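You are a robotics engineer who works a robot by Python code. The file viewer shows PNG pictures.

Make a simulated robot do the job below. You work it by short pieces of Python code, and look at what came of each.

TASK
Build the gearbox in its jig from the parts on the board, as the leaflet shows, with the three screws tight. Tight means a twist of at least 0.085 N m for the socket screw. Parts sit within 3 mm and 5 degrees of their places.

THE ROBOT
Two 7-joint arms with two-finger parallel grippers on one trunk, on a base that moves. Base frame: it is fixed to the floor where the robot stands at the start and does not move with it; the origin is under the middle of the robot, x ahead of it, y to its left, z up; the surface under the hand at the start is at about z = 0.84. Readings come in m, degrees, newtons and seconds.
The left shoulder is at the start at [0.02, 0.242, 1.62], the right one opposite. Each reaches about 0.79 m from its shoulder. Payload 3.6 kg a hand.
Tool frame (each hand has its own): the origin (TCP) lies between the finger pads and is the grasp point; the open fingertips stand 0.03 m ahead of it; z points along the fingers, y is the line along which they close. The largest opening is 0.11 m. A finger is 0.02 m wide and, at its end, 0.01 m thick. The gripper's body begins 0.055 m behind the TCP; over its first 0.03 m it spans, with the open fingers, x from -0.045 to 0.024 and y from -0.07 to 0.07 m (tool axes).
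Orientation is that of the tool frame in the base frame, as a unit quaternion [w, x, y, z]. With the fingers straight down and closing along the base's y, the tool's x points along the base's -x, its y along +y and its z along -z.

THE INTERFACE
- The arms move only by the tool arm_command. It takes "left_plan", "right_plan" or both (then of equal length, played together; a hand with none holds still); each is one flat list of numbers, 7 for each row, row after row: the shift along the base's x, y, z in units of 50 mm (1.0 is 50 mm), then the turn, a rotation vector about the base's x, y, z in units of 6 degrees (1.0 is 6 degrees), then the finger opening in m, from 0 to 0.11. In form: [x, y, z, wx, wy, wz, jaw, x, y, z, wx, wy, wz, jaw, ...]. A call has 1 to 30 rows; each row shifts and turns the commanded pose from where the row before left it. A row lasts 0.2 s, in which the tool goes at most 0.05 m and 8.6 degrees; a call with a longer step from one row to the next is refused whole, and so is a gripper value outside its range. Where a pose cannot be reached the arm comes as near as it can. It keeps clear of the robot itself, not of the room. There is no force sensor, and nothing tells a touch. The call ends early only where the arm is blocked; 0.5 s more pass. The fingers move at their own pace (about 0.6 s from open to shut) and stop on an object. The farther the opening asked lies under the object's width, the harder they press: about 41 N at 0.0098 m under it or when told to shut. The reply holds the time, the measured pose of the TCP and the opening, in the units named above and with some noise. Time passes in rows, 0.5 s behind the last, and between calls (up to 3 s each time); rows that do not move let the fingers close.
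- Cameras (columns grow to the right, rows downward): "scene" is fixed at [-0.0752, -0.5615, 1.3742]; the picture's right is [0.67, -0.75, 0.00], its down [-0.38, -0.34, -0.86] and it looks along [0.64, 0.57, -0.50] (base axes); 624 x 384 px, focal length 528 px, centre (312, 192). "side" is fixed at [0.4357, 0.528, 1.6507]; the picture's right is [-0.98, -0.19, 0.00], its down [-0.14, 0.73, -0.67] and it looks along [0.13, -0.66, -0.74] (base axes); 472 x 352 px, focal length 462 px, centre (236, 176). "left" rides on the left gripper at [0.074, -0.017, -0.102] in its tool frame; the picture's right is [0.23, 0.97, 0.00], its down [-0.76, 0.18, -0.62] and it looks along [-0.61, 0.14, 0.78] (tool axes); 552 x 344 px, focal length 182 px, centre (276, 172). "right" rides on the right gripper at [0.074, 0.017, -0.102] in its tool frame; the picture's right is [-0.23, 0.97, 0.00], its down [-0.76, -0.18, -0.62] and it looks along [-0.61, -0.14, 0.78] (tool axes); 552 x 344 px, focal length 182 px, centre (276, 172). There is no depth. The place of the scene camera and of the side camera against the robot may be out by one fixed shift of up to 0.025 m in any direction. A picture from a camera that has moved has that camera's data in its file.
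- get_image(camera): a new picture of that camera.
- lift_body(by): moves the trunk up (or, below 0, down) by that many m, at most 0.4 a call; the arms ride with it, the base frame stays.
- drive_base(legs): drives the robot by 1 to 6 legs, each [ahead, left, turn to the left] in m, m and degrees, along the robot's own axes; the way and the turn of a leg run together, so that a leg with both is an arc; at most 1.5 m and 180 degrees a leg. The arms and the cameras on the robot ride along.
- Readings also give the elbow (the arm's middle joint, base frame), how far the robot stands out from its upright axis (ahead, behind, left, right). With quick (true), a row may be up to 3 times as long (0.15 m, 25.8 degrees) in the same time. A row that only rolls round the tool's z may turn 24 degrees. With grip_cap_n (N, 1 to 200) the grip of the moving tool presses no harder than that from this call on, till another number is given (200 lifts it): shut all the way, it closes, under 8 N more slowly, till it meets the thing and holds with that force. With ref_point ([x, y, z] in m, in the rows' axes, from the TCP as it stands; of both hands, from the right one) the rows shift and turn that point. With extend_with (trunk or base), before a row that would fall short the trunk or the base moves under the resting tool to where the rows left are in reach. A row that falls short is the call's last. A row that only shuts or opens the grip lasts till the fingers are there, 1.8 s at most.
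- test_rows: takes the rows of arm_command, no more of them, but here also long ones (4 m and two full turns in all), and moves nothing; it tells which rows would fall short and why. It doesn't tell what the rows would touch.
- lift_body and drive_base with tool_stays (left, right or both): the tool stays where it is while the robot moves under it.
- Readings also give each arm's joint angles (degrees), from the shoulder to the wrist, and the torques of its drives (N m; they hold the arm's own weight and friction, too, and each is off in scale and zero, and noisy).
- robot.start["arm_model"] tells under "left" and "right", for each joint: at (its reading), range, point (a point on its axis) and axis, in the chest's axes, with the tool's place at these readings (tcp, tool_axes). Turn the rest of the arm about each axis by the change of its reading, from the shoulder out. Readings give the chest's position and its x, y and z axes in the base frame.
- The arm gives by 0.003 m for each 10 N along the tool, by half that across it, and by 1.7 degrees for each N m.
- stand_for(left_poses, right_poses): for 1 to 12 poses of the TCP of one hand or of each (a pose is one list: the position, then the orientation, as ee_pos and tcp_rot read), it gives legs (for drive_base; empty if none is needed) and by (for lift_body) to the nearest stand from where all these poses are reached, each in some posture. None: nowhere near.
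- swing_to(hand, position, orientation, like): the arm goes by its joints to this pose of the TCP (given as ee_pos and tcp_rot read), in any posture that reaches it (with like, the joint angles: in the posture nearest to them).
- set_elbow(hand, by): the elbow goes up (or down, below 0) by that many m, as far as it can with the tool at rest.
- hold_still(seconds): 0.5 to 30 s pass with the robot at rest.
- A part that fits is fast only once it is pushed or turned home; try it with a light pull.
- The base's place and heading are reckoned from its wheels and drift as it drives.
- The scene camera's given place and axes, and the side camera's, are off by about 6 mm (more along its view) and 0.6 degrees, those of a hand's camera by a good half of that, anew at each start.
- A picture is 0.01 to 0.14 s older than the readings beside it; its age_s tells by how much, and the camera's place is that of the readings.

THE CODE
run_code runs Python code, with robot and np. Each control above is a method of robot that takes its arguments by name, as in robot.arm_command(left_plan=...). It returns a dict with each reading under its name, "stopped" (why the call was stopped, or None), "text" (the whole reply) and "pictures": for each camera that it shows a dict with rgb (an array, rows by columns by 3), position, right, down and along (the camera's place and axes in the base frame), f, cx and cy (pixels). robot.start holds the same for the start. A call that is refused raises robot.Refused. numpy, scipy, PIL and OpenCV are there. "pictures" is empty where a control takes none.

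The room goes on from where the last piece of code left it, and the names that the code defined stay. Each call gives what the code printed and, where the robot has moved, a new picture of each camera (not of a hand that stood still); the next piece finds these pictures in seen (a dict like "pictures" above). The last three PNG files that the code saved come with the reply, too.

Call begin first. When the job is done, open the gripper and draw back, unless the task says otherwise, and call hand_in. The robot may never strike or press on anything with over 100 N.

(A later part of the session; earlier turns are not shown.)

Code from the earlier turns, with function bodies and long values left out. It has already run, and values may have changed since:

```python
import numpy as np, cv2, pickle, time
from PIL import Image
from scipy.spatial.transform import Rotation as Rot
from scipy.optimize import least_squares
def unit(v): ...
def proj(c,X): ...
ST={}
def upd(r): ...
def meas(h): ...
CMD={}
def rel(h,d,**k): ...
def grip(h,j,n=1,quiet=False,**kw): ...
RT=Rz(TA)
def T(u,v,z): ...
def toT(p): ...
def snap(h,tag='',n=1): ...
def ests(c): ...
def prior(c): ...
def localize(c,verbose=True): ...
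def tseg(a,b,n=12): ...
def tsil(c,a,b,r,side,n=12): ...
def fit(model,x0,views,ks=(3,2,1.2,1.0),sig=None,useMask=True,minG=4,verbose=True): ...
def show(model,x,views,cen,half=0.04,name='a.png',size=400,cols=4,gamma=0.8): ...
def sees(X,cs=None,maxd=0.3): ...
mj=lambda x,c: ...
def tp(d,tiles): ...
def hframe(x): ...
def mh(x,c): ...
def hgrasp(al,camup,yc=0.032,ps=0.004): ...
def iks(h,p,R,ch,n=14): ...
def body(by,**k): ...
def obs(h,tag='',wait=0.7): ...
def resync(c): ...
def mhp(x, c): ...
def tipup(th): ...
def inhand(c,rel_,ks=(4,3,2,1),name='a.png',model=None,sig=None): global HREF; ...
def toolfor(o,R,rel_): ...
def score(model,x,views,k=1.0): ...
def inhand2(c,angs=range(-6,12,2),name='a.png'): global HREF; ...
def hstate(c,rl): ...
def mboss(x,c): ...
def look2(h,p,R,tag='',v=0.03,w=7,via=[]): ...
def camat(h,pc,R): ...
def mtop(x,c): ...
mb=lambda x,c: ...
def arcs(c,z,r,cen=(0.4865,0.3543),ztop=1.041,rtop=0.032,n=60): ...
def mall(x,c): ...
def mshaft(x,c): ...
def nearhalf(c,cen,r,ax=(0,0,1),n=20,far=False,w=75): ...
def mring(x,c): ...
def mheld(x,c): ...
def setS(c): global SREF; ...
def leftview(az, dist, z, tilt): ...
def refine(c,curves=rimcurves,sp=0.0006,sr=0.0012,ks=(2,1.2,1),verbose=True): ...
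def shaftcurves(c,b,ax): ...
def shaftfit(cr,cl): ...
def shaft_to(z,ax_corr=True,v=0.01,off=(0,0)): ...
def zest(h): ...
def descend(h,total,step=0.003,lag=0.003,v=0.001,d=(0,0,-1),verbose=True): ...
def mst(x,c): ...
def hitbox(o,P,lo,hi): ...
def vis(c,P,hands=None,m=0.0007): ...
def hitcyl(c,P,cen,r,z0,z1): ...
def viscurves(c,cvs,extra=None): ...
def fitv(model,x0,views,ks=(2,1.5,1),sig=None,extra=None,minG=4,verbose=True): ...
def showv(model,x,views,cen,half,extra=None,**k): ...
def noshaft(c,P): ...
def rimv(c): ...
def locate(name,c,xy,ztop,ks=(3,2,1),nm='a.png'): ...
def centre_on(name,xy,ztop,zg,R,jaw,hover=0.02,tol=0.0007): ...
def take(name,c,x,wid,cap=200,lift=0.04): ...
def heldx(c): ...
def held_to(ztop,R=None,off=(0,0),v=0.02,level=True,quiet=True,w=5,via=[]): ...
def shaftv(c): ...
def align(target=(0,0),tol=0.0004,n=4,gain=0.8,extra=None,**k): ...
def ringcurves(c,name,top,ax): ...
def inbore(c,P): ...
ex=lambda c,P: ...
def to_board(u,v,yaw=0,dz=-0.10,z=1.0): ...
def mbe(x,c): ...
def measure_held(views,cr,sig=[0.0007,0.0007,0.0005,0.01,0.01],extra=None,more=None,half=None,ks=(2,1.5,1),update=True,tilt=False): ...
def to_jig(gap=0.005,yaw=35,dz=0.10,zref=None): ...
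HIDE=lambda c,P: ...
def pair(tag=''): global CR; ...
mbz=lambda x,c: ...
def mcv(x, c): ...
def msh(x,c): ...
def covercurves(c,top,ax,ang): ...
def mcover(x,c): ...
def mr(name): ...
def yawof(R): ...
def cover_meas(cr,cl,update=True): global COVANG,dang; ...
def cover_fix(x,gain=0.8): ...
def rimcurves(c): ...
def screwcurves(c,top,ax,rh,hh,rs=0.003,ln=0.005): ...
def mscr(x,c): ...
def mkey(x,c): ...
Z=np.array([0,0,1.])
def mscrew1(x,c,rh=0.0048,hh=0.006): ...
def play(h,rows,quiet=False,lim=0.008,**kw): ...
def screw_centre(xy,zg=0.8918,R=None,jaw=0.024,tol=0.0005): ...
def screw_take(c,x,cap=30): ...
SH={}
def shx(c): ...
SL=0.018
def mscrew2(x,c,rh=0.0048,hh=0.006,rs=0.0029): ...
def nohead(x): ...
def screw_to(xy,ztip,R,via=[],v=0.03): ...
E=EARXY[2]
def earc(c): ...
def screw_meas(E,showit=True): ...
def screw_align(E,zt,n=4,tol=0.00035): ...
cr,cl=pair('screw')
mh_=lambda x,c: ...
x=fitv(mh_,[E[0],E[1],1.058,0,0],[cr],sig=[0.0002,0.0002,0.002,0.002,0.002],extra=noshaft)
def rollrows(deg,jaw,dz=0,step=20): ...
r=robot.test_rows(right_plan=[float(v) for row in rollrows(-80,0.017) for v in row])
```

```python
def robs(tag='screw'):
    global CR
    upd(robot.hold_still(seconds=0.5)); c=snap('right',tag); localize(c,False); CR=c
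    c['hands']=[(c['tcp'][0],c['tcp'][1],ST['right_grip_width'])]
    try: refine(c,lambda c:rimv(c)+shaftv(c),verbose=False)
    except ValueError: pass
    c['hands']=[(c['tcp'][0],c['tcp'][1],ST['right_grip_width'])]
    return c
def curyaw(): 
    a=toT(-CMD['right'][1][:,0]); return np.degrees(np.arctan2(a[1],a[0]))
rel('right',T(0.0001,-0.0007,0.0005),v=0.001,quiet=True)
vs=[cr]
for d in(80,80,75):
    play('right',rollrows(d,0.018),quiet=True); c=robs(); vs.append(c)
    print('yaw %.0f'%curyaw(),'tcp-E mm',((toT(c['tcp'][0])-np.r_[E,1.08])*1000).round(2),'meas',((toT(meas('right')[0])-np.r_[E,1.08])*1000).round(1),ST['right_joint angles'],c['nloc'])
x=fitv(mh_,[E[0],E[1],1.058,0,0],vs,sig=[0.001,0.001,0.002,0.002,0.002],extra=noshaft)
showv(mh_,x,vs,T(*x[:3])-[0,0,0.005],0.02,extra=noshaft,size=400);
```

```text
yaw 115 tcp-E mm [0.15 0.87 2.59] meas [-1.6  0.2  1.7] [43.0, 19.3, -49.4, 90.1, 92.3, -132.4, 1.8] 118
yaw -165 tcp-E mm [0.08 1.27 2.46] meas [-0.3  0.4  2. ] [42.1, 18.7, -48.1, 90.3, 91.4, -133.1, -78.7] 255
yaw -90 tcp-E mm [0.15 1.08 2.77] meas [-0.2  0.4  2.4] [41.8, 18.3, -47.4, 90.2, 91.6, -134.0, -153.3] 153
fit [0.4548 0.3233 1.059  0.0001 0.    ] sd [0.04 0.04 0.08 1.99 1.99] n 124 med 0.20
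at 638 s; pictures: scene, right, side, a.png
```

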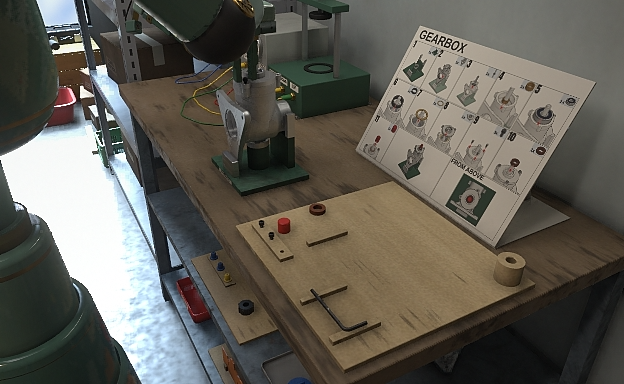

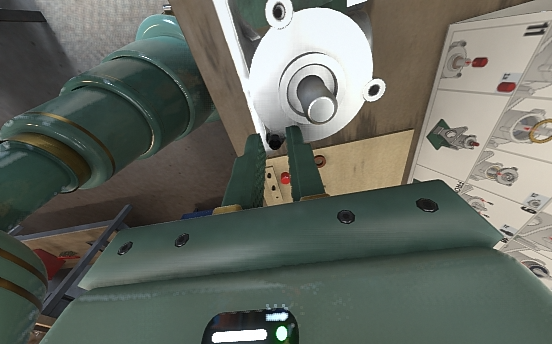

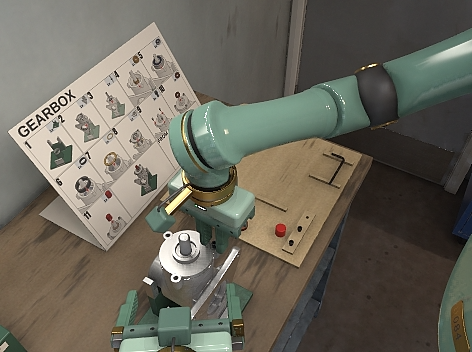

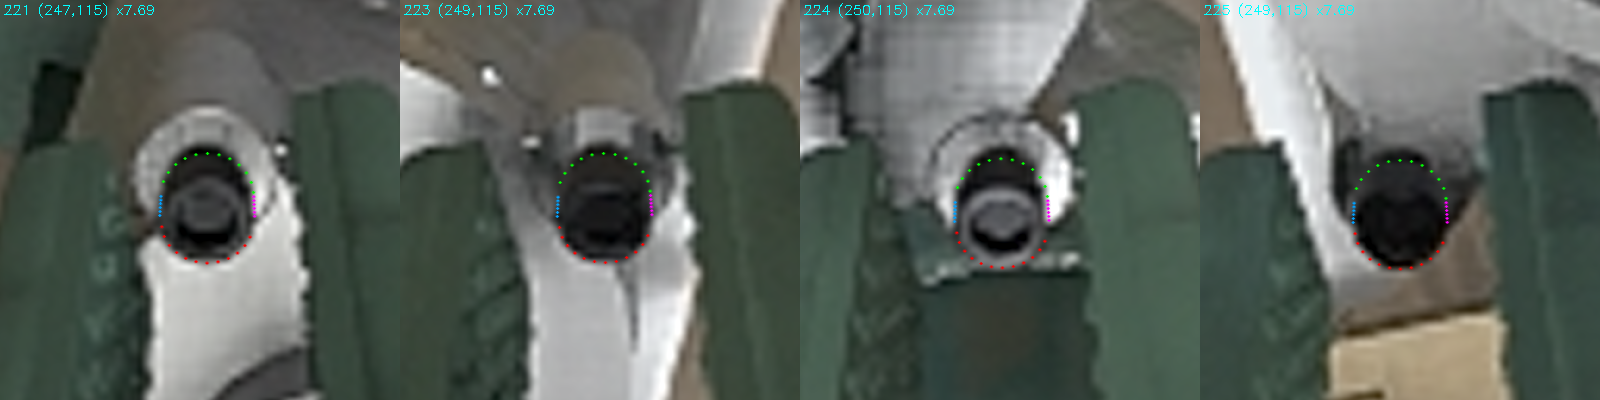

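```python
mh2=lambda x,c:screwcurves(c,T(*x[:3]),Z,x[3],x[4])
x=fitv(mh2,[0.4548,0.3233,1.059,0.0047,0.008],vs,sig=[0.001,0.001,0.002,0.0005,0.002],extra=noshaft)
SXY=x[:2].copy(); HH=x[4]
def centre_tcp(xy,z,n=3,tol=0.00035):
    for it in range(n):
        c=robs(); e=np.r_[xy,z]-toT(c['tcp'][0]); print('  to go',(e*1000).round(2))
        assert np.abs(e).max()<0.005
        if (np.linalg.norm(e[:2])<tol and abs(e[2])<0.0006) or it==n-1: break
        rel('right',RT@e*0.8,v=0.001,quiet=True)
    return c
c=centre_tcp(SXY,1.0825)
grip('right',0.0,2,grip_cap_n=15)
rel('right',[0,0,-0.001],v=0.001,quiet=True)
def stroke(total,dz,part=60,step=15,jaw=0.0,verbose=True):
    n=int(round(abs(total)/part)); out=[]
    for i in range(n):
        play('right',rollrows(total/n,jaw,dz/n,step),quiet=True)
        p,R=meas('right'); er=Rot.from_matrix(R@CMD['right'][1].T).as_rotvec(degrees=True)
        if verbose: print('q7 %.1f'%ST['right_joint angles'][6],'tq',ST['right_joint torques'],'err',(toT(p-CMD['right'][0])*1000).round(1),er.round(2),'w',ST['right_grip_width'])
        out.append((ST['right_joint torques'][6],er[2]))
    return out
stroke(-310,-0.001)
grip('right',0.017,2,quiet=True)
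c=robs(); x=fitv(mh2,[SXY[0],SXY[1],1.058,0.0047,HH],[c],sig=[0.0001,0.0001,0.002,0.0001,0.0001],extra=noshaft)
showv(mh2,x,[c],T(*x[:3])-[0,0,0.005],0.02,extra=noshaft,size=700);
```

```text
fit [0.4549 0.3233 1.059  0.0047 0.0082] sd [0.04 0.03 0.11 0.04 0.22] n 136 med 0.19
  to go [-0.26 -0.63 -0.34]
  to go [-0.22 -0.63 -0.36]
  to go [-0.14  0.07  0.1 ]
right t 641.8 p [0.5378 0.15   1.0822] err mm [0.8 1.4 0.2] deg [ 0.01  0.18 -0.3 ] w 0.0088 q [41.8, 18.4, -47.5, 90.2, 91.6, -134.0, -153.3]
q7 -91.4 tq [13.46, 0.18, 4.85, 3.87, -0.32, -0.09, 0.01] err [0.2 1.4 1.2] [ 0.09 -0.03 -0.19] w 0.0088
q7 -30.0 tq [12.96, 1.5, 4.08, 3.84, -0.05, -0.33, 0.08] err [ 0.2 -0.   1.4] [ 0.23 -0.12 -0.1 ] w 0.0087
q7 32.2 tq [12.44, 0.68, 4.11, 4.2, 0.24, 0.01, -0.04] err [ 0.1 -0.1  1.3] [ 0.04 -0.08 -0.09] w 0.0087
q7 94.3 tq [13.59, 0.41, 5.57, 4.34, -0.03, 0.2, -0.05] err [0.6 0.3 1.5] [-0.03  0.08 -0.27] w 0.0087
q7 156.2 tq [13.25, 1.19, 5.05, 3.64, 0.01, -0.14, 0.05] err [0.4 0.  1.5] [-0.03 -0.12 -0.26] w 0.0087
fit [0.4548 0.3233 1.0593 0.0046 0.0082] sd [0.07 0.08 0.22 0.04 0.1 ] n 35 med 0.10
at 650 s; pictures: scene, right, side, a.png
```

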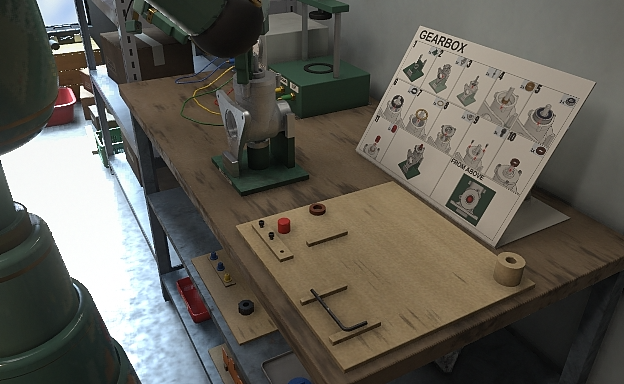

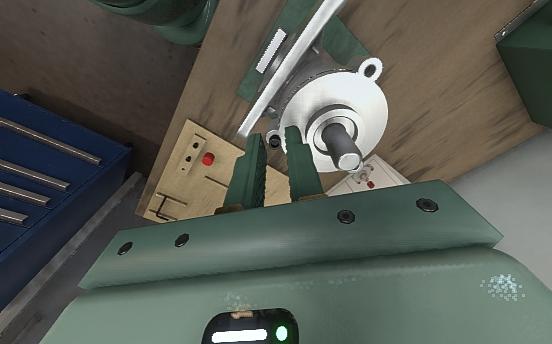

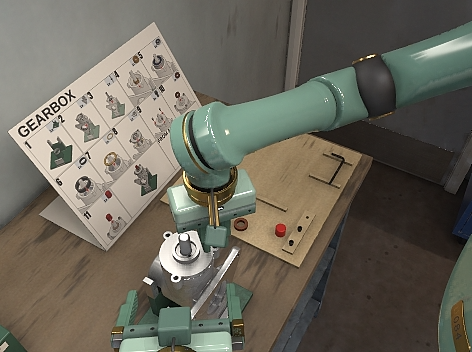

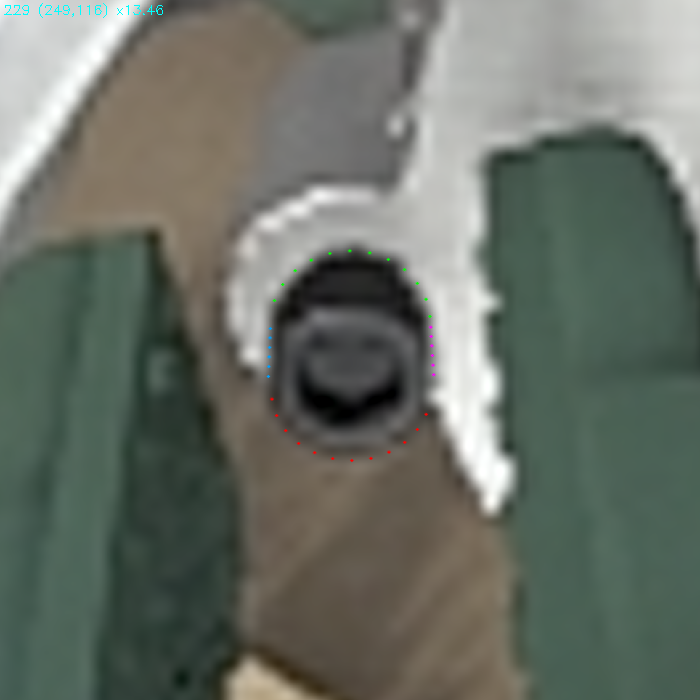

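```python
def back_measure(ds=(80,90,70,70),jaw=0.018,first=None,z0=1.058,showit=True):
    vs=[first] if first is not None else []
    for d in ds:
        play('right',rollrows(d,jaw),quiet=True); c=robs(); vs.append(c)
        if abs(((curyaw()-125+90)%180)-90)<25:
            cl=snap('left','screw'); localize(cl,False); cl['hands']=c['hands']+[(cl['tcp'][0],cl['tcp'][1],ST['left_grip_width'])]
            refine(cl,lambda c:rimv(c)+shaftv(c),verbose=False); SH['cl']=cl
    x=fitv(mh2,[SXY[0],SXY[1],z0,0.0047,HH],vs,sig=[0.001,0.001,0.002,0.0001,0.0001],extra=noshaft)
    if showit: showv(mh2,x,vs+([SH['cl']] if 'cl' in SH else []),T(*x[:3])-[0,0,0.005],0.015,extra=noshaft,size=500,cols=3)
    return x,vs
x,vs2=back_measure(first=c)
```

```text
fit [0.4549 0.3232 1.0586 0.0046 0.008 ] sd [0.03 0.03 0.08 0.02 0.09] n 177 med 0.21
at 657 s; pictures: scene, right, side, a.png
```

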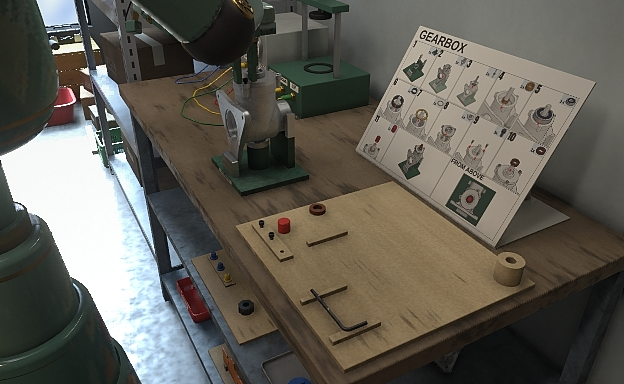

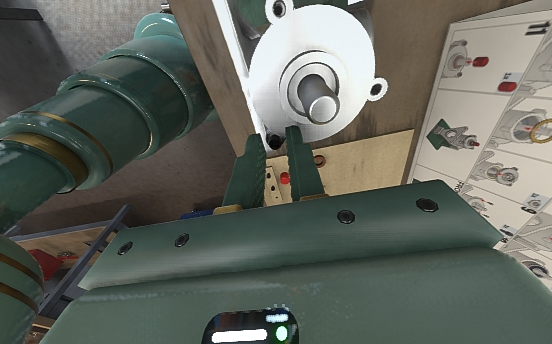

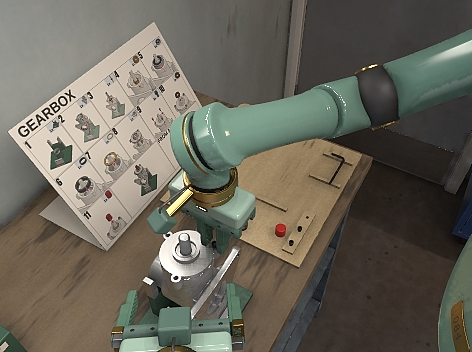

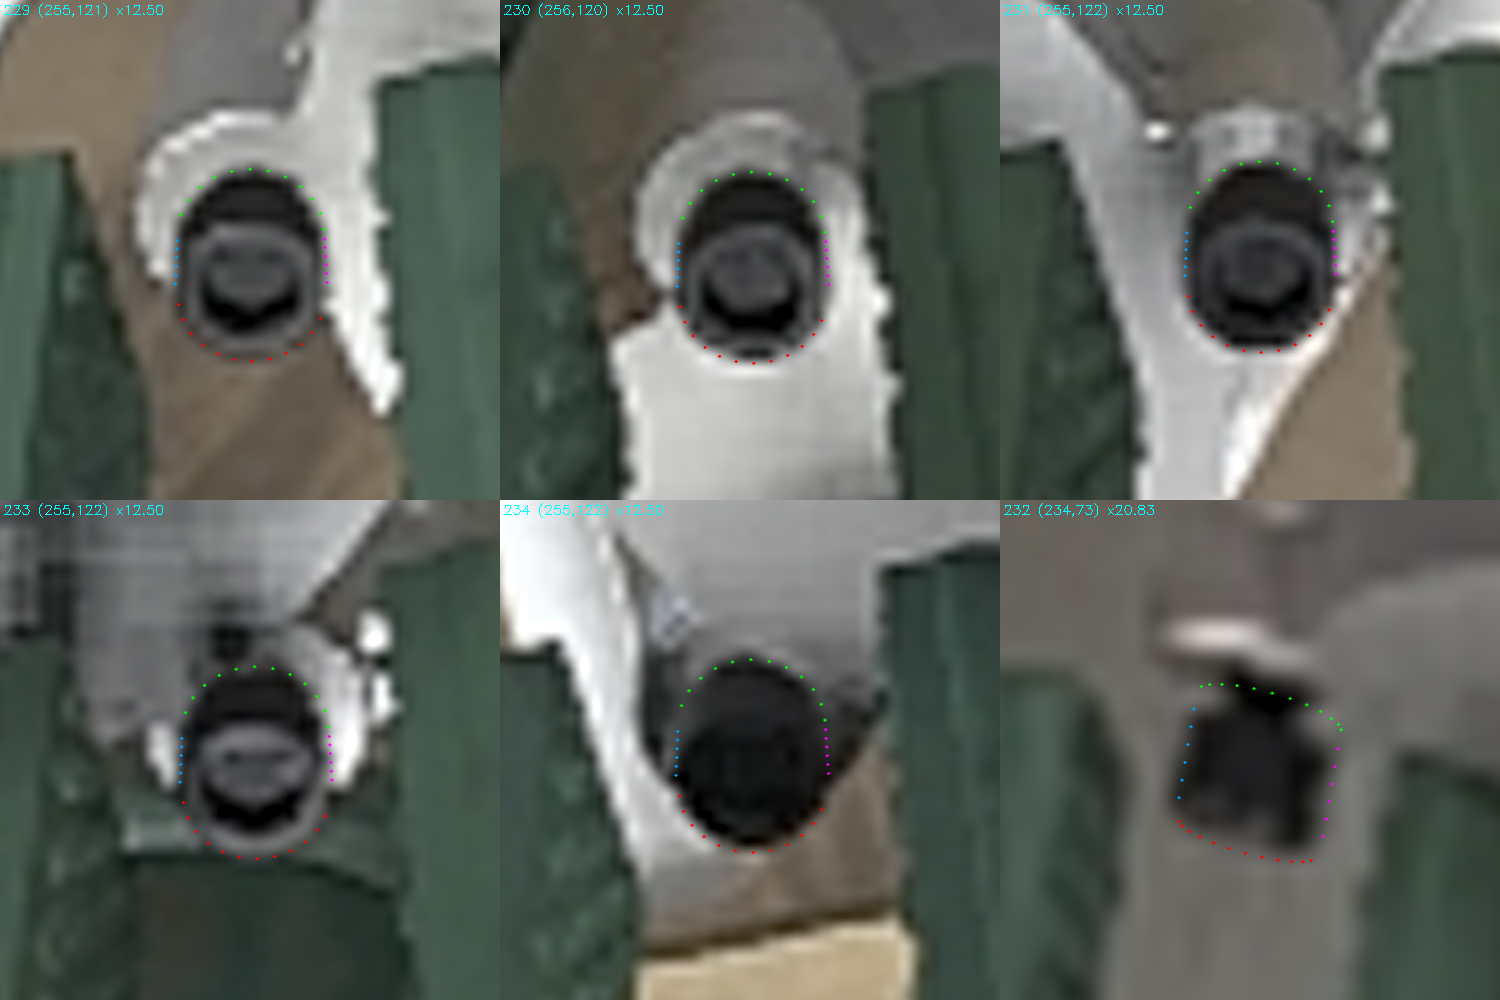

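```python
def mh3(x,c):
    cv=screwcurves(c,T(*x[:3]),Z,x[3],0.006); return [cv[0]]+cv[2:]
def headfit(vs,z0=1.058,xy=None):
    xy=SXY if xy is None else xy
    return fitv(mh3,[xy[0],xy[1],z0,0.0046],vs,sig=[0.001,0.001,0.003,0.00005],extra=noshaft,ks=(2.5,1.5,1))
headfit(vs); x=headfit(vs2)
def back_measure(ds=(80,90,70,70),jaw=0.018,z0=1.058,showit=True):
    vs=[robs()]; SH.pop('cl',None)
    for d in ds:
        play('right',rollrows(d,jaw),quiet=True); c=robs(); vs.append(c)
        if abs(((curyaw()-125+90)%180)-90)<25:
            cl=snap('left','screw'); localize(cl,False); cl['hands']=c['hands']+[(cl['tcp'][0],cl['tcp'][1],ST['left_grip_width'])]
            refine(cl,lambda c:rimv(c)+shaftv(c),verbose=False); SH['cl']=cl
    x=headfit(vs,z0)
    if showit: showv(mh3,x,vs+([SH['cl']] if 'cl' in SH else []),T(*x[:3])-[0,0,0.005],0.015,extra=noshaft,size=400,cols=3)
    return x,vs
def one_stroke(ztop,cap=15,push=0.001,dz=-0.001,total=-310,part=105):
    centre_tcp(SXY,max(ztop-0.0055,1.0505)+0.029)
    grip('right',0.0,2,quiet=True,grip_cap_n=cap)
    if push: rel('right',[0,0,-push],v=0.001,quiet=True)
    o=stroke(total,dz,part=part)
    grip('right',0.018,2,quiet=True)
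    return o
one_stroke(x[2]); x,vs3=back_measure()
```

```text
fit [0.4549 0.3233 1.059  0.0047] sd [0.04 0.04 0.1  0.03] n 95 med 0.16
fit [0.455  0.3232 1.0582 0.0047] sd [0.03 0.03 0.09 0.03] n 117 med 0.13
  to go [0.08 0.31 1.34]
  to go [-0.28  0.11  0.79]
  to go [-0.13  0.42 -0.9 ]
q7 -50.1 tq [11.98, 0.13, 4.03, 4.79, 0.3, 0.18, 0.03] err [-0.1  0.2  1.7] [ 0.12 -0.17 -0.12] w 0.0078
q7 53.2 tq [11.53, 0.53, 4.58, 3.41, -0.12, -0.14, -0.04] err [0.1 0.3 1.7] [-0.13 -0.   -0.36] w 0.0078
q7 156.0 tq [13.16, 1.3, 4.83, 3.9, -0.09, -0.07, 0.0] err [0.3 0.2 1.9] [ 0.19  0.28 -0.1 ] w 0.0078
fit [0.455  0.3232 1.0575 0.0047] sd [0.04 0.03 0.1  0.03] n 113 med 0.16
at 675 s; pictures: scene, side, a.png
```

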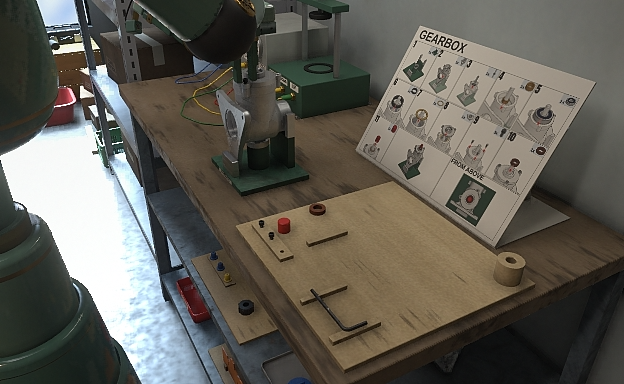

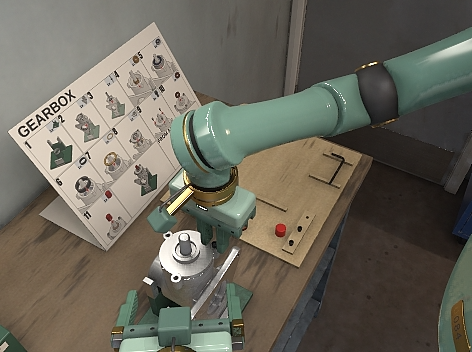

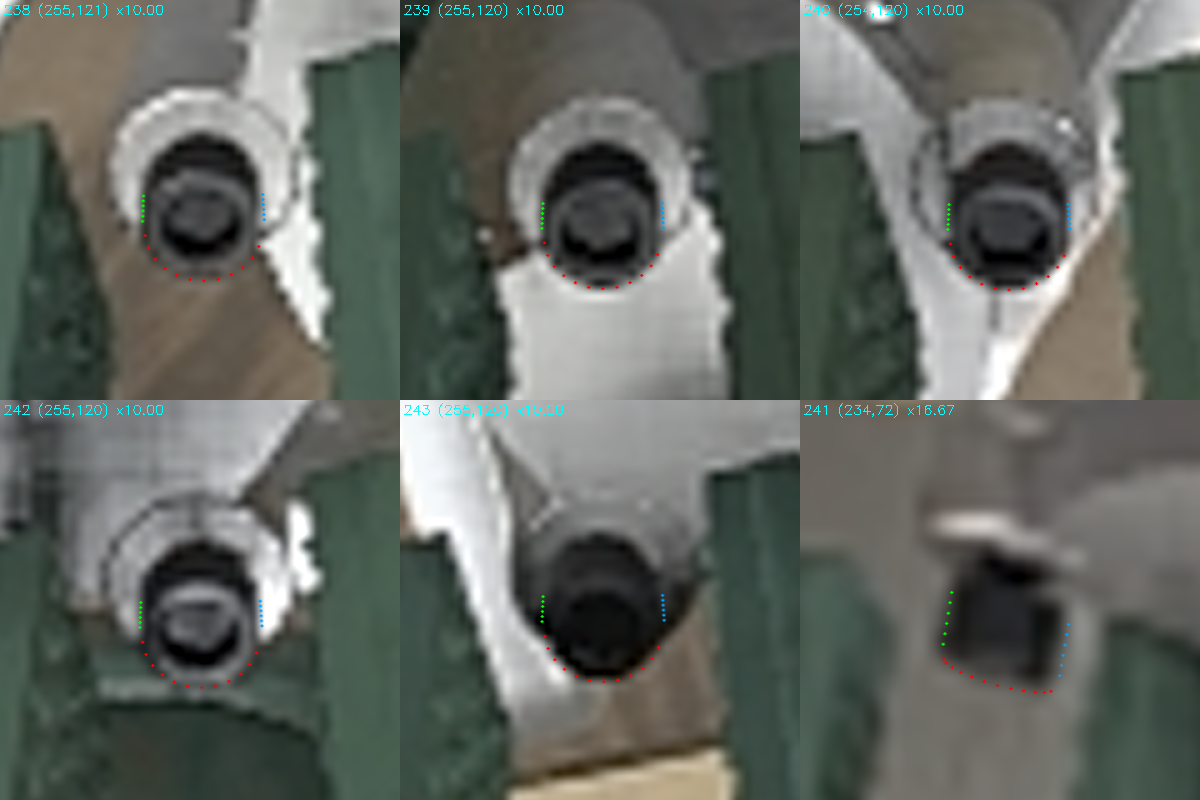

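```python
def centre_tcp(xy,z,n=3,tol=0.0005):
    for it in range(n):
        c=robs(); e=np.r_[xy,z]-toT(c['tcp'][0])
        assert np.abs(e).max()<0.005
        if (np.linalg.norm(e[:2])<tol and abs(e[2])<0.0007) or it==n-1: break
        rel('right',RT@e*0.7,v=0.001,quiet=True)
    print('  left to go',(e*1000).round(2),it)
    return c
def one_stroke(ztop,cap=15,push=0.0003,dz=-0.0008,total=-310,part=105):
    centre_tcp(SXY,max(ztop-0.0062,1.0508)+0.029)
    grip('right',0.0,2,quiet=True,grip_cap_n=cap)
    if push: rel('right',[0,0,-push],v=0.001,quiet=True)
    o=stroke(total,dz,part=part)
    grip('right',0.018,2,quiet=True)
    return o
for k in range(3):
    one_stroke(x[2]); x,vs3=back_measure(z0=x[2]-0.0008)
```

```text
left to go [ 0.86 -0.34  0.41] 2
q7 -50.7 tq [13.98, 0.29, 5.57, 4.19, -0.13, 0.17, -0.01] err [-0.8 -0.3  0.9] [-0.35 -0.15 -0.12] w 0.0085
q7 52.9 tq [13.56, -0.46, 4.97, 5.47, 0.2, 0.32, -0.04] err [-0.6 -0.3  0.9] [ 0.08  0.08 -0.36] w 0.0085
q7 156.1 tq [13.05, -0.24, 4.83, 5.2, 0.36, 0.23, 0.05] err [ 0.4 -1.3  1.9] [ 0.22 -0.13 -0.51] w 0.0084
fit [0.4548 0.3232 1.0566 0.0047] sd [0.03 0.03 0.1  0.03] n 113 med 0.16
  left to go [0.   0.15 0.23] 0
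q7 -50.5 tq [14.93, 0.37, 5.78, 5.13, -0.2, -0.13, -0.03] err [-0.5  1.2  2.5] [-0.06  0.01 -0.23] w 0.0086
q7 53.0 tq [12.77, 0.07, 4.51, 5.23, 0.4, -0.04, -0.02] err [-0.2  1.2  2.4] [-0.03  0.04 -0.51] w 0.0087
q7 155.5 tq [15.07, -0.46, 5.33, 4.78, -0.14, 0.02, -0.02] err [ 1.7 -0.9  2. ] [ 0.28 -0.03 -0.26] w 0.0087
fit [0.4549 0.3232 1.0559 0.0047] sd [0.04 0.03 0.1  0.03] n 115 med 0.13
  left to go [-0.35 -0.09 -0.17] 2
q7 -50.6 tq [14.93, -0.72, 5.25, 5.12, -0.17, -0.06, 0.04] err [0.2 0.4 4.1] [-0.17  0.04 -0.48] w 0.0085
q7 52.7 tq [13.8, 0.59, 4.69, 4.13, -0.14, 0.04, -0.04] err [-0. -0.  4.] [ 0.17  0.49 -0.26] w 0.0085
q7 155.2 tq [13.27, -0.31, 4.67, 4.17, -0.13, 0.01, 0.06] err [-0.1 -0.7  4.4] [ 0.49  0.11 -0.2 ] w 0.0084
fit [0.4549 0.3232 1.0552 0.0047] sd [0.03 0.03 0.1  0.03] n 114 med 0.12
at 727 s; pictures: scene, side, a.png
```

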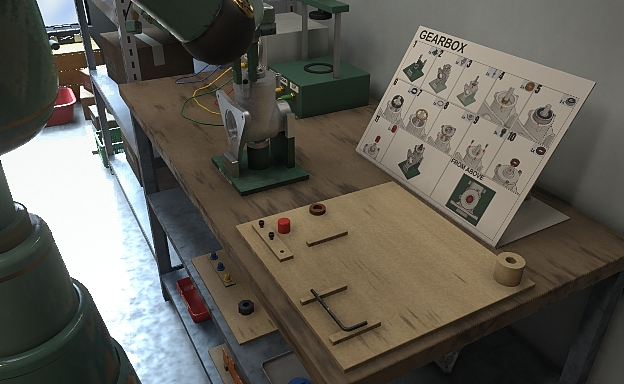

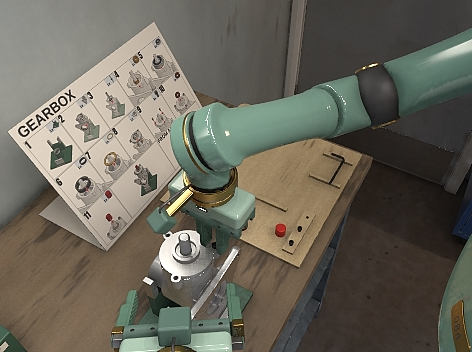

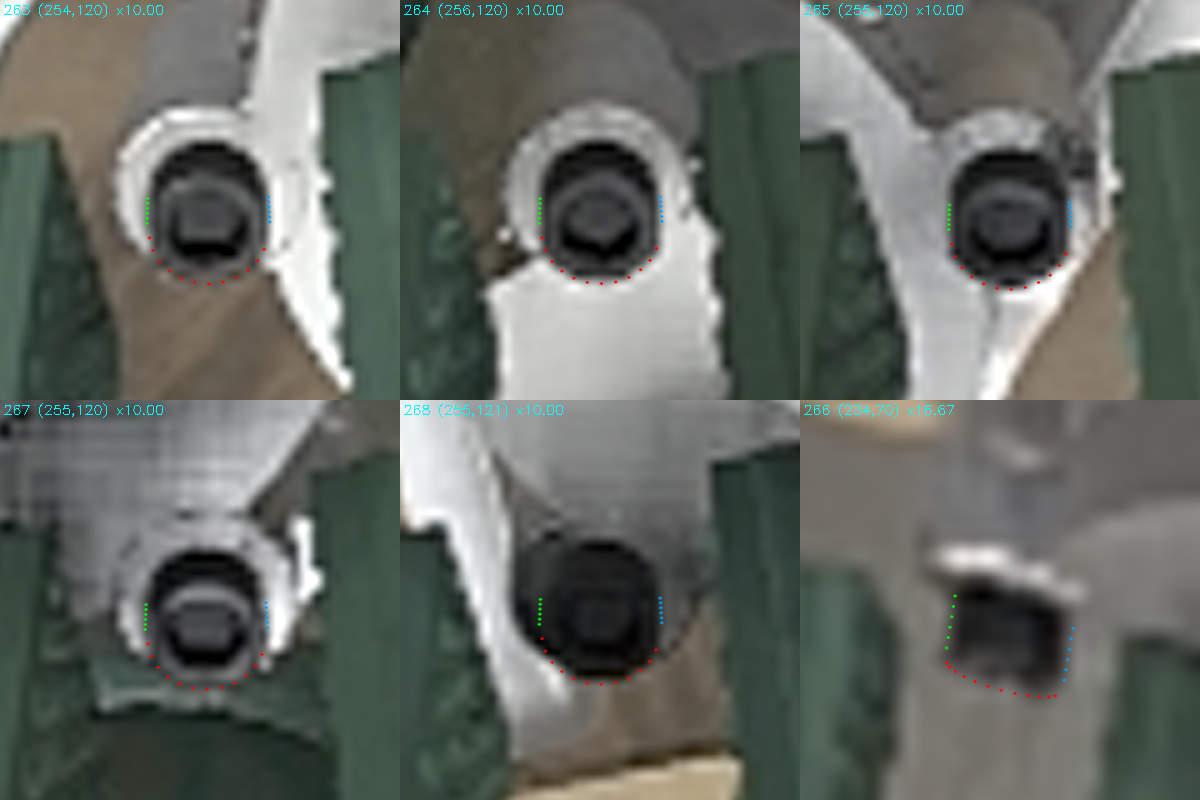

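```python
from scipy.ndimage import gaussian_filter
def hexres(c,top,ang,af=0.0053,dep=0.0035,sg=0.55,ss=4,rmax=0.0038,off=(0,0),ret=False):
    # ang: direction (table frame, deg) of a flat's normal
    uv=proj(c,top); x0,y0=int(uv[0])-9,int(uv[1])-9; n=19
    key=('hx',x0,y0,off)
    if key not in c:
        g=(np.arange(n*ss)+0.5)/ss; U,V_=np.meshgrid(x0+g-off[0],y0+g-off[1])
        d=((U-c['cx'])/c['f'])[...,None]*c['right']+((V_-c['cy'])/c['f'])[...,None]*c['down']+c['along']; c[key]=d/(-d[...,2:])
    d=c[key]; P=c['position']+d*(c['position'][2]-top[2])-top
    N=np.array([T(np.cos(np.radians(ang+60*k)),np.sin(np.radians(ang+60*k)),0) for k in range(6)])
    s=P@N.T; ins=s.max(-1)<af/2; dn=d@N.T
    t=np.where(dn>1e-6,(af/2-s)/np.maximum(dn,1e-6),1e3); tw=t.min(-1)
    wall=ins&(tw<dep); floor=ins&~wall; rr=np.linalg.norm(P[...,:2],axis=-1)
    dnf=lambda m:gaussian_filter(m.astype(np.float32),sg*ss).reshape(n,ss,n,ss).mean((1,3))
    use=rr.reshape(n,ss,n,ss).mean((1,3))<rmax
    A=np.stack([dnf(~ins),dnf(wall),dnf(floor)],-1); y=c['rgb'][y0:y0+n,x0:x0+n].astype(float).mean(2)
    co=np.linalg.lstsq(A[use],y[use],rcond=None)[0]; e=A[use]@co-y[use]
    if ret: return A@co*use,y*use
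    return (e**2).mean(),y[use].var()
def hexangle(vs,top,af=0.0053,dep=0.0035,verbose=True):
    angs=np.arange(0,60,3.); tot=np.zeros(len(angs)); per=[]
    for c in vs:
        if c['cam']!='right': continue
        offs=[(a,b) for a in(-0.3,0,0.3) for b in(-0.4,0,0.4)]
        E_=np.array([[hexres(c,top,a,af,dep,off=o)[0] for a in angs] for o in offs]).min(0); var=hexres(c,top,0,af,dep)[1]
        tot+=np.log(E_); per.append((angs[np.argmin(E_)],round(E_.min()/var,2)))
    zc=(tot*np.exp(2j*np.pi*angs/60)).sum(); a=(np.degrees(np.angle(-zc))/6)%60
    if verbose: print('hex angle %.1f'%a,'min at',angs[np.argmin(tot)],'score %.2f'%tot.min(),'per view',per)
    return a
t0=time.time()
top=T(*x[:3])
for af,dep in[(0.005,0.0035),(0.0055,0.0035),(0.006,0.0035),(0.0055,0.0025),(0.0055,0.0045)]:
    print(af,dep,end=' '); a=hexangle(vs3,top,af,dep)
print(time.time()-t0)
im=np.vstack([np.hstack([hexres(c,top,a,0.0055,0.0035,ret=True)[k] for c in vs3]) for k in(0,1)])
Image.fromarray(np.clip(im*3,0,255).astype(np.uint8)).resize((im.shape[1]*14,im.shape[0]*14),Image.BICUBIC).save('a.png')
```

```text
0.005 0.0035 hex angle 9.0 min at 12.0 score 22.18 per view [(np.float64(6.0), np.float64(0.35)), (np.float64(18.0), np.float64(0.32)), (np.float64(6.0), np.float64(0.32)), (np.float64(12.0), np.float64(0.38)), (np.float64(15.0), np.float64(0.32))]
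0.0055 0.0035 hex angle 8.8 min at 12.0 score 22.19 per view [(np.float64(6.0), np.float64(0.3)), (np.float64(9.0), np.float64(0.29)), (np.float64(3.0), np.float64(0.37)), (np.float64(12.0), np.float64(0.41)), (np.float64(18.0), np.float64(0.34))]
0.006 0.0035 hex angle 5.7 min at 6.0 score 22.37 per view [(np.float64(15.0), np.float64(0.27)), (np.float64(6.0), np.float64(0.3)), (np.float64(54.0), np.float64(0.39)), (np.float64(6.0), np.float64(0.37)), (np.float64(15.0), np.float64(0.45))]
0.0055 0.0025 hex angle 7.6 min at 3.0 score 22.93 per view [(np.float64(12.0), np.float64(0.3)), (np.float64(15.0), np.float64(0.32)), (np.float64(57.0), np.float64(0.45)), (np.float64(3.0), np.float64(0.44)), (np.float64(18.0), np.float64(0.47))]
0.0055 0.0045 hex angle 8.5 min at 9.0 score 22.55 per view [(np.float64(9.0), np.float64(0.37)), (np.float64(27.0), np.float64(0.34)), (np.float64(3.0), np.float64(0.35)), (np.float64(12.0), np.float64(0.4)), (np.float64(9.0), np.float64(0.38))]
22.46665358543396
at 727 s; pictures: a.png
```

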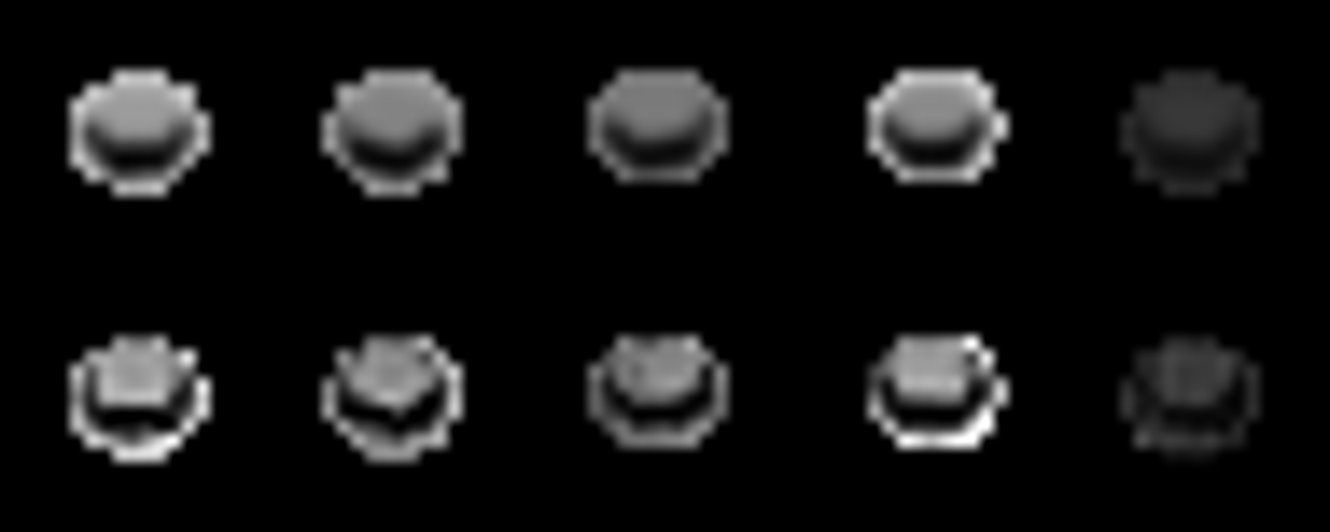

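```python
def hexres(c,top,ang,af=0.0053,dep=0.0035,rc=0.0036,sg=0.35,ss=4,rmax=0.0039,off=(0,0),ret=False):
    uv=proj(c,top); x0,y0=int(uv[0])-7,int(uv[1])-7; n=15
    g=(np.arange(n*ss)+0.5)/ss; U,V_=np.meshgrid(x0+g-off[0],y0+g-off[1])
    d=((U-c['cx'])/c['f'])[...,None]*c['right']+((V_-c['cy'])/c['f'])[...,None]*c['down']+c['along']; d=d/(-d[...,2:])
    P=(c['position']+d*(c['position'][2]-top[2])-top)[...,:2]; d=d[...,:2]
    N=np.array([T(np.cos(np.radians(ang+60*k)),np.sin(np.radians(ang+60*k)),0)[:2] for k in range(6)])
    rr=np.linalg.norm(P,axis=-1); sm=lambda x:np.clip(0.5+x/0.0002,0,1)
    a=(d*d).sum(-1)-1; b=(P*d).sum(-1)+rc; cc=rr**2-rc**2; tc=(-b+np.sqrt(np.maximum(b*b-a*cc,0)))/a   # 45 degree cone
    Q=P+d*tc[...,None]; ins=sm(af/2-(Q@N.T).max(-1))*(rr<rc)
    fl=ins*sm(af/2-((P+d*dep)@N.T).max(-1)); cone=sm(rc-rr)*(1-ins); topf=1-sm(rc-rr)
    uq=Q/(np.linalg.norm(Q,axis=-1,keepdims=True)+1e-9)
    dnf=lambda m:cv2.GaussianBlur(m.astype(np.float32),(0,0),sg*ss).reshape(n,ss,n,ss).mean((1,3))
    use=np.clip((rmax-rr.reshape(n,ss,n,ss).mean((1,3)))/0.0005+0.5,0,1)
    A=np.stack([dnf(topf),dnf(ins-fl),dnf(fl),dnf(cone),dnf(cone*uq[...,0]),dnf(cone*uq[...,1])],-1); y=c['rgb'][y0:y0+n,x0:x0+n].astype(float).mean(2)
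    Aw=(A*use[...,None]).reshape(-1,6); yw=(y*use).ravel(); co=np.linalg.lstsq(Aw,yw,rcond=None)[0]; e=Aw@co-yw
    if ret: return A@co*use,y*use
    m=(y*use**2).sum()/(use**2).sum()
    return e/np.sqrt((((y-m)*use)**2).sum())
HP=[0.0053,0.0035,0.0036]
def hexangle(vs,top,free=False,verbose=True):
    vs=[c for c in vs if c['cam']=='right']; best=[]
    for a0 in(0,20,40):
        def fn(x):
            hp=x[1:4] if free else HP
            return np.r_[np.concatenate([hexres(c,top,x[0],*hp,off=x[4+2*i:6+2*i]) for i,c in enumerate(vs)]),x[4:]*0.1,(x[1:4]-HP)*30]
        so=least_squares(fn,np.r_[a0,HP,np.zeros(2*len(vs))],x_scale=np.r_[10,[0.0003]*3,[0.3]*2*len(vs)],diff_step=None,max_nfev=15,jac=lambda x:np.stack([(fn(x+h*np.eye(len(x))[i])-fn(x))/h for i,h in enumerate(np.r_[1,[3e-5]*3,[0.04]*2*len(vs)])],1) if False else numjac(fn,x,np.r_[1,[3e-5]*3,[0.04]*2*len(vs)]))
        best.append((so.cost*2/len(vs),so.x))
    best.sort(key=lambda t:t[0]); x=best[0][1]
    if verbose: print('hex angle %.1f'%(x[0]%60),[(round(b[0],3),round(b[1][0]%60,1)) for b in best],(x[1:4]*1000).round(2) if free else '')
    return x
def numjac(fn,x,hs):
    f0=fn(x); return np.stack([(fn(x+h*np.eye(len(x))[i])-f0)/h for i,h in enumerate(hs)],1)
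t0=time.time()
xh_=hexangle(vs3,top,free=True); print(time.time()-t0, xh_.round(2))
im=np.vstack([np.hstack([hexres(c,top,xh_[0],*xh_[1:4],off=xh_[4+2*i:6+2*i],ret=True)[k] for i,c in enumerate(vs3)]) for k in(0,1)])
Image.fromarray(np.clip(im*3,0,255).astype(np.uint8)).resize((im.shape[1]*18,im.shape[0]*18),Image.BICUBIC).save('a.png')
hexangle(vs2,T(0.455,0.3232,1.0582),free=True); hexangle(vs,T(0.4549,0.3233,1.059),free=True);
```

```text
hex angle 5.4 [(np.float64(0.151), np.float64(5.4)), (np.float64(0.151), np.float64(5.5)), (np.float64(0.152), np.float64(5.2))] [5.33 3.26 3.24]
14.683280229568481 [ 5.42  0.01  0.    0.   -0.1  -0.33 -0.16 -0.34 -0.07 -0.17 -0.05 -0.04  0.01 -0.64]
hex angle 39.0 [(np.float64(0.264), np.float64(39.0)), (np.float64(0.264), np.float64(39.5)), (np.float64(0.264), np.float64(39.5))] [5.37 3.42 3.29]
hex angle 24.4 [(np.float64(0.299), np.float64(24.4)), (np.float64(0.299), np.float64(24.7)), (np.float64(0.331), np.float64(50.8))] [5.52 3.97 3.57]
at 727 s; pictures: a.png
```

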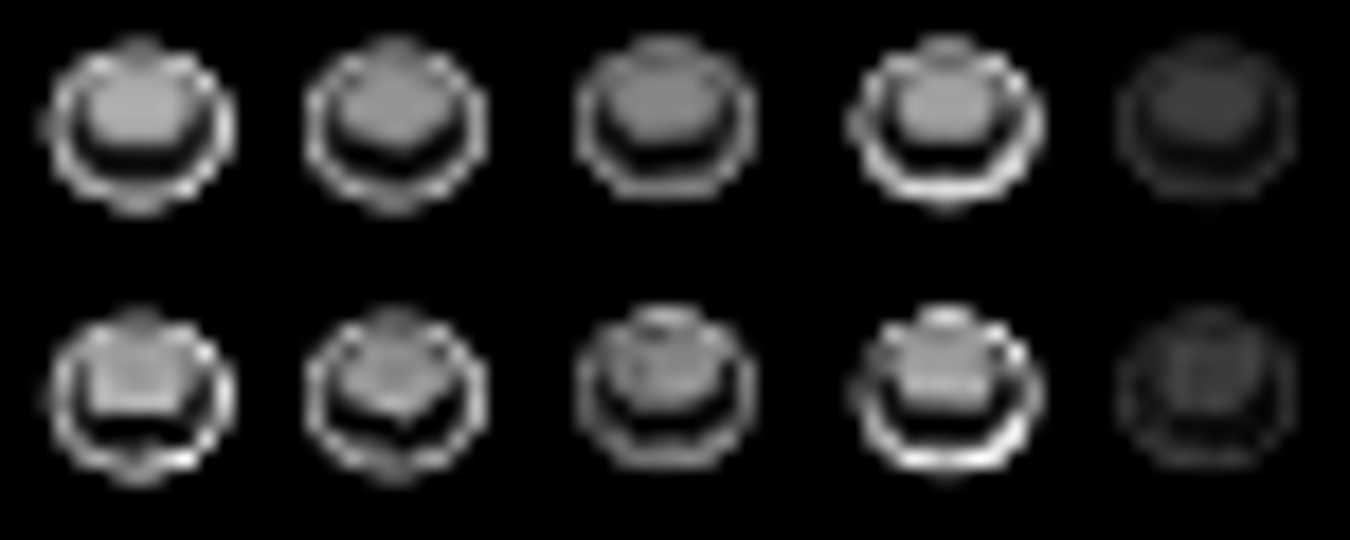

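```python
HP=[0.00535,0.0033,0.00325]
def centre_tcp(xy,z,n=3,tol=0.0005):
    for it in range(n):
        c=robs(); e=np.r_[xy,z]-toT(c['tcp'][0])
        assert np.abs(e).max()<0.006
        if (np.linalg.norm(e[:2])<tol and abs(e[2])<0.0007) or it==n-1: break
        rel('right',RT@e*0.7,v=0.001,quiet=True)
    print('  left to go',(e*1000).round(2),it)
    CMD['right']=(c['tcp'][0].copy(),CMD['right'][1])
    return c
one_stroke(x[2],part=52); x,vs3=back_measure(z0=x[2]-0.0008); hexangle(vs3,T(*x[:3]));
```

```text
left to go [-0.19 -0.24  0.29] 0
q7 -102.4 tq [13.36, 0.69, 4.33, 4.14, -0.04, -0.08, -0.05] err [-0.4 -0.   0.2] [-0.09 -0.29 -0.24] w 0.0081
q7 -50.7 tq [13.51, -0.39, 4.51, 4.11, -0.38, -0.13, -0.01] err [-0.5 -0.6  1. ] [-0.13 -0.21 -0.23] w 0.0084
q7 0.9 tq [11.74, 1.42, 4.13, 3.66, -0.17, -0.33, 0.02] err [-0.1 -0.5  1. ] [-0.16 -0.01  0.01] w 0.0084
q7 53.0 tq [12.0, 0.61, 4.49, 4.07, -0.31, 0.15, 0.04] err [ 0.  -0.4  1.1] [-0.41  0.38 -0.  ] w 0.0083
q7 104.0 tq [13.15, 0.58, 4.6, 4.32, -0.01, 0.13, 0.12] err [-0.1 -0.2  1.9] [ 0.19  0.07 -0.03] w 0.0079
q7 155.5 tq [12.55, 0.05, 4.84, 4.6, -0.01, 0.35, 0.02] err [-0.3 -0.7  2.1] [ 0.18  0.03 -0.  ] w 0.0076
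fit [0.4549 0.3233 1.0552 0.0047] sd [0.03 0.04 0.1  0.03] n 117 med 0.19
hex angle 50.3 [(np.float64(0.216), np.float64(50.3)), (np.float64(0.216), np.float64(50.1)), (np.float64(0.216), np.float64(49.9))]
at 745 s; pictures: scene, side, a.png
```

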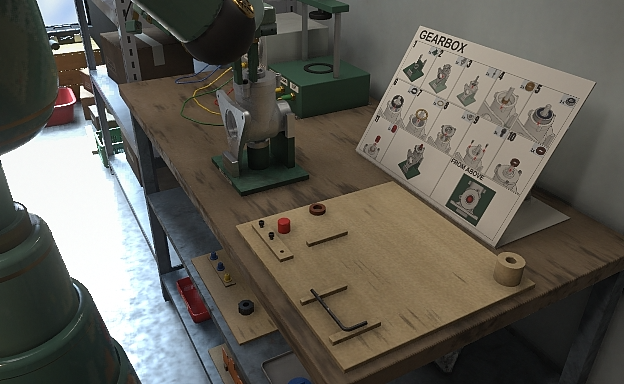

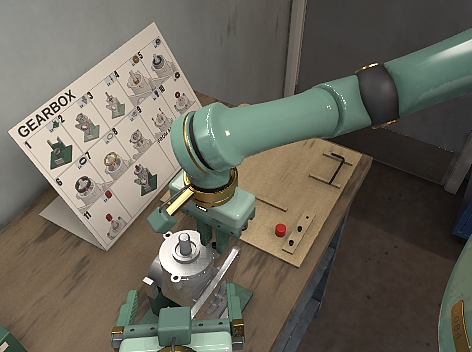

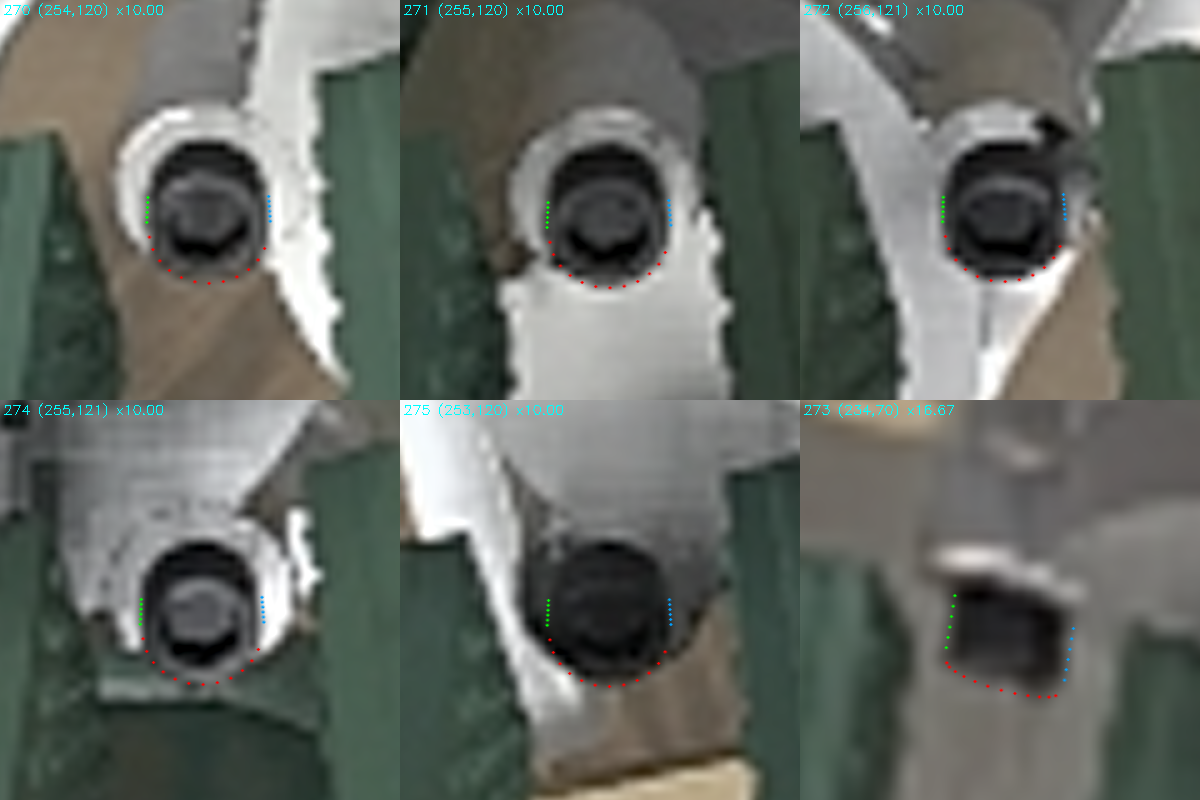

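```python
one_stroke(x[2],cap=40,part=31,dz=0,push=0); x,vs3=back_measure(z0=x[2]); hexangle(vs3,T(*x[:3]));
```

```text
left to go [ 0.39  0.13 -0.03] 2
q7 -123.4 tq [14.36, 0.85, 5.26, 3.82, -0.62, -0.25, 0.19] err [ 0.7 -0.2  0.6] [ 0.13 -0.39 -0.05] w 0.0076
q7 -92.2 tq [12.95, 0.7, 4.8, 4.35, -0.46, -0.13, 0.15] err [ 0.8 -0.3  0.5] [-0.12 -0.28  0.16] w 0.0084
q7 -60.8 tq [12.91, 1.18, 4.33, 4.18, -0.32, -0.24, -0.11] err [ 0.6 -0.3  0.5] [-0.37 -0.41 -0.42] w 0.0072
q7 -29.9 tq [13.05, 0.7, 4.55, 3.62, -0.13, -0.44, 0.14] err [ 0.4 -0.2  0.4] [-0.33  0.03  0.  ] w 0.0082
q7 1.4 tq [13.18, 0.35, 4.31, 4.89, 0.29, -0.08, -0.1] err [ 0.6 -0.4  0.4] [-0.24  0.07 -0.32] w 0.0077
q7 32.0 tq [14.29, 0.41, 5.97, 4.97, -0.09, 0.15, 0.17] err [ 1.5 -1.3 -0. ] [-0.01  0.43  0.17] w 0.0084
q7 63.4 tq [14.06, -0.03, 5.52, 6.16, 0.32, 0.12, -0.2] err [ 0.9  0.2 -0.1] [-0.24  0.35 -0.11] w 0.0078
q7 93.6 tq [13.15, -0.45, 5.55, 5.23, 0.23, 0.4, 0.17] err [-1.3 -0.2  0.8] [0.19 0.2  0.08] w 0.0085
q7 124.9 tq [13.86, -1.6, 4.75, 4.99, 0.44, 0.26, -0.13] err [-0.9 -0.6  0.9] [ 0.3   0.03 -0.28] w 0.0077
q7 155.0 tq [13.45, 0.33, 5.17, 4.47, -0.01, -0.11, 0.0] err [-1.7 -0.2  1. ] [ 0.89 -0.12  0.31] w 0.0086
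fit [0.4549 0.3232 1.0551 0.0047] sd [0.04 0.04 0.11 0.03] n 117 med 0.20
hex angle 14.5 [(np.float64(0.186), np.float64(14.5)), (np.float64(0.187), np.float64(15.0)), (np.float64(0.188), np.float64(15.1))]
at 768 s; pictures: scene, side, a.png
```

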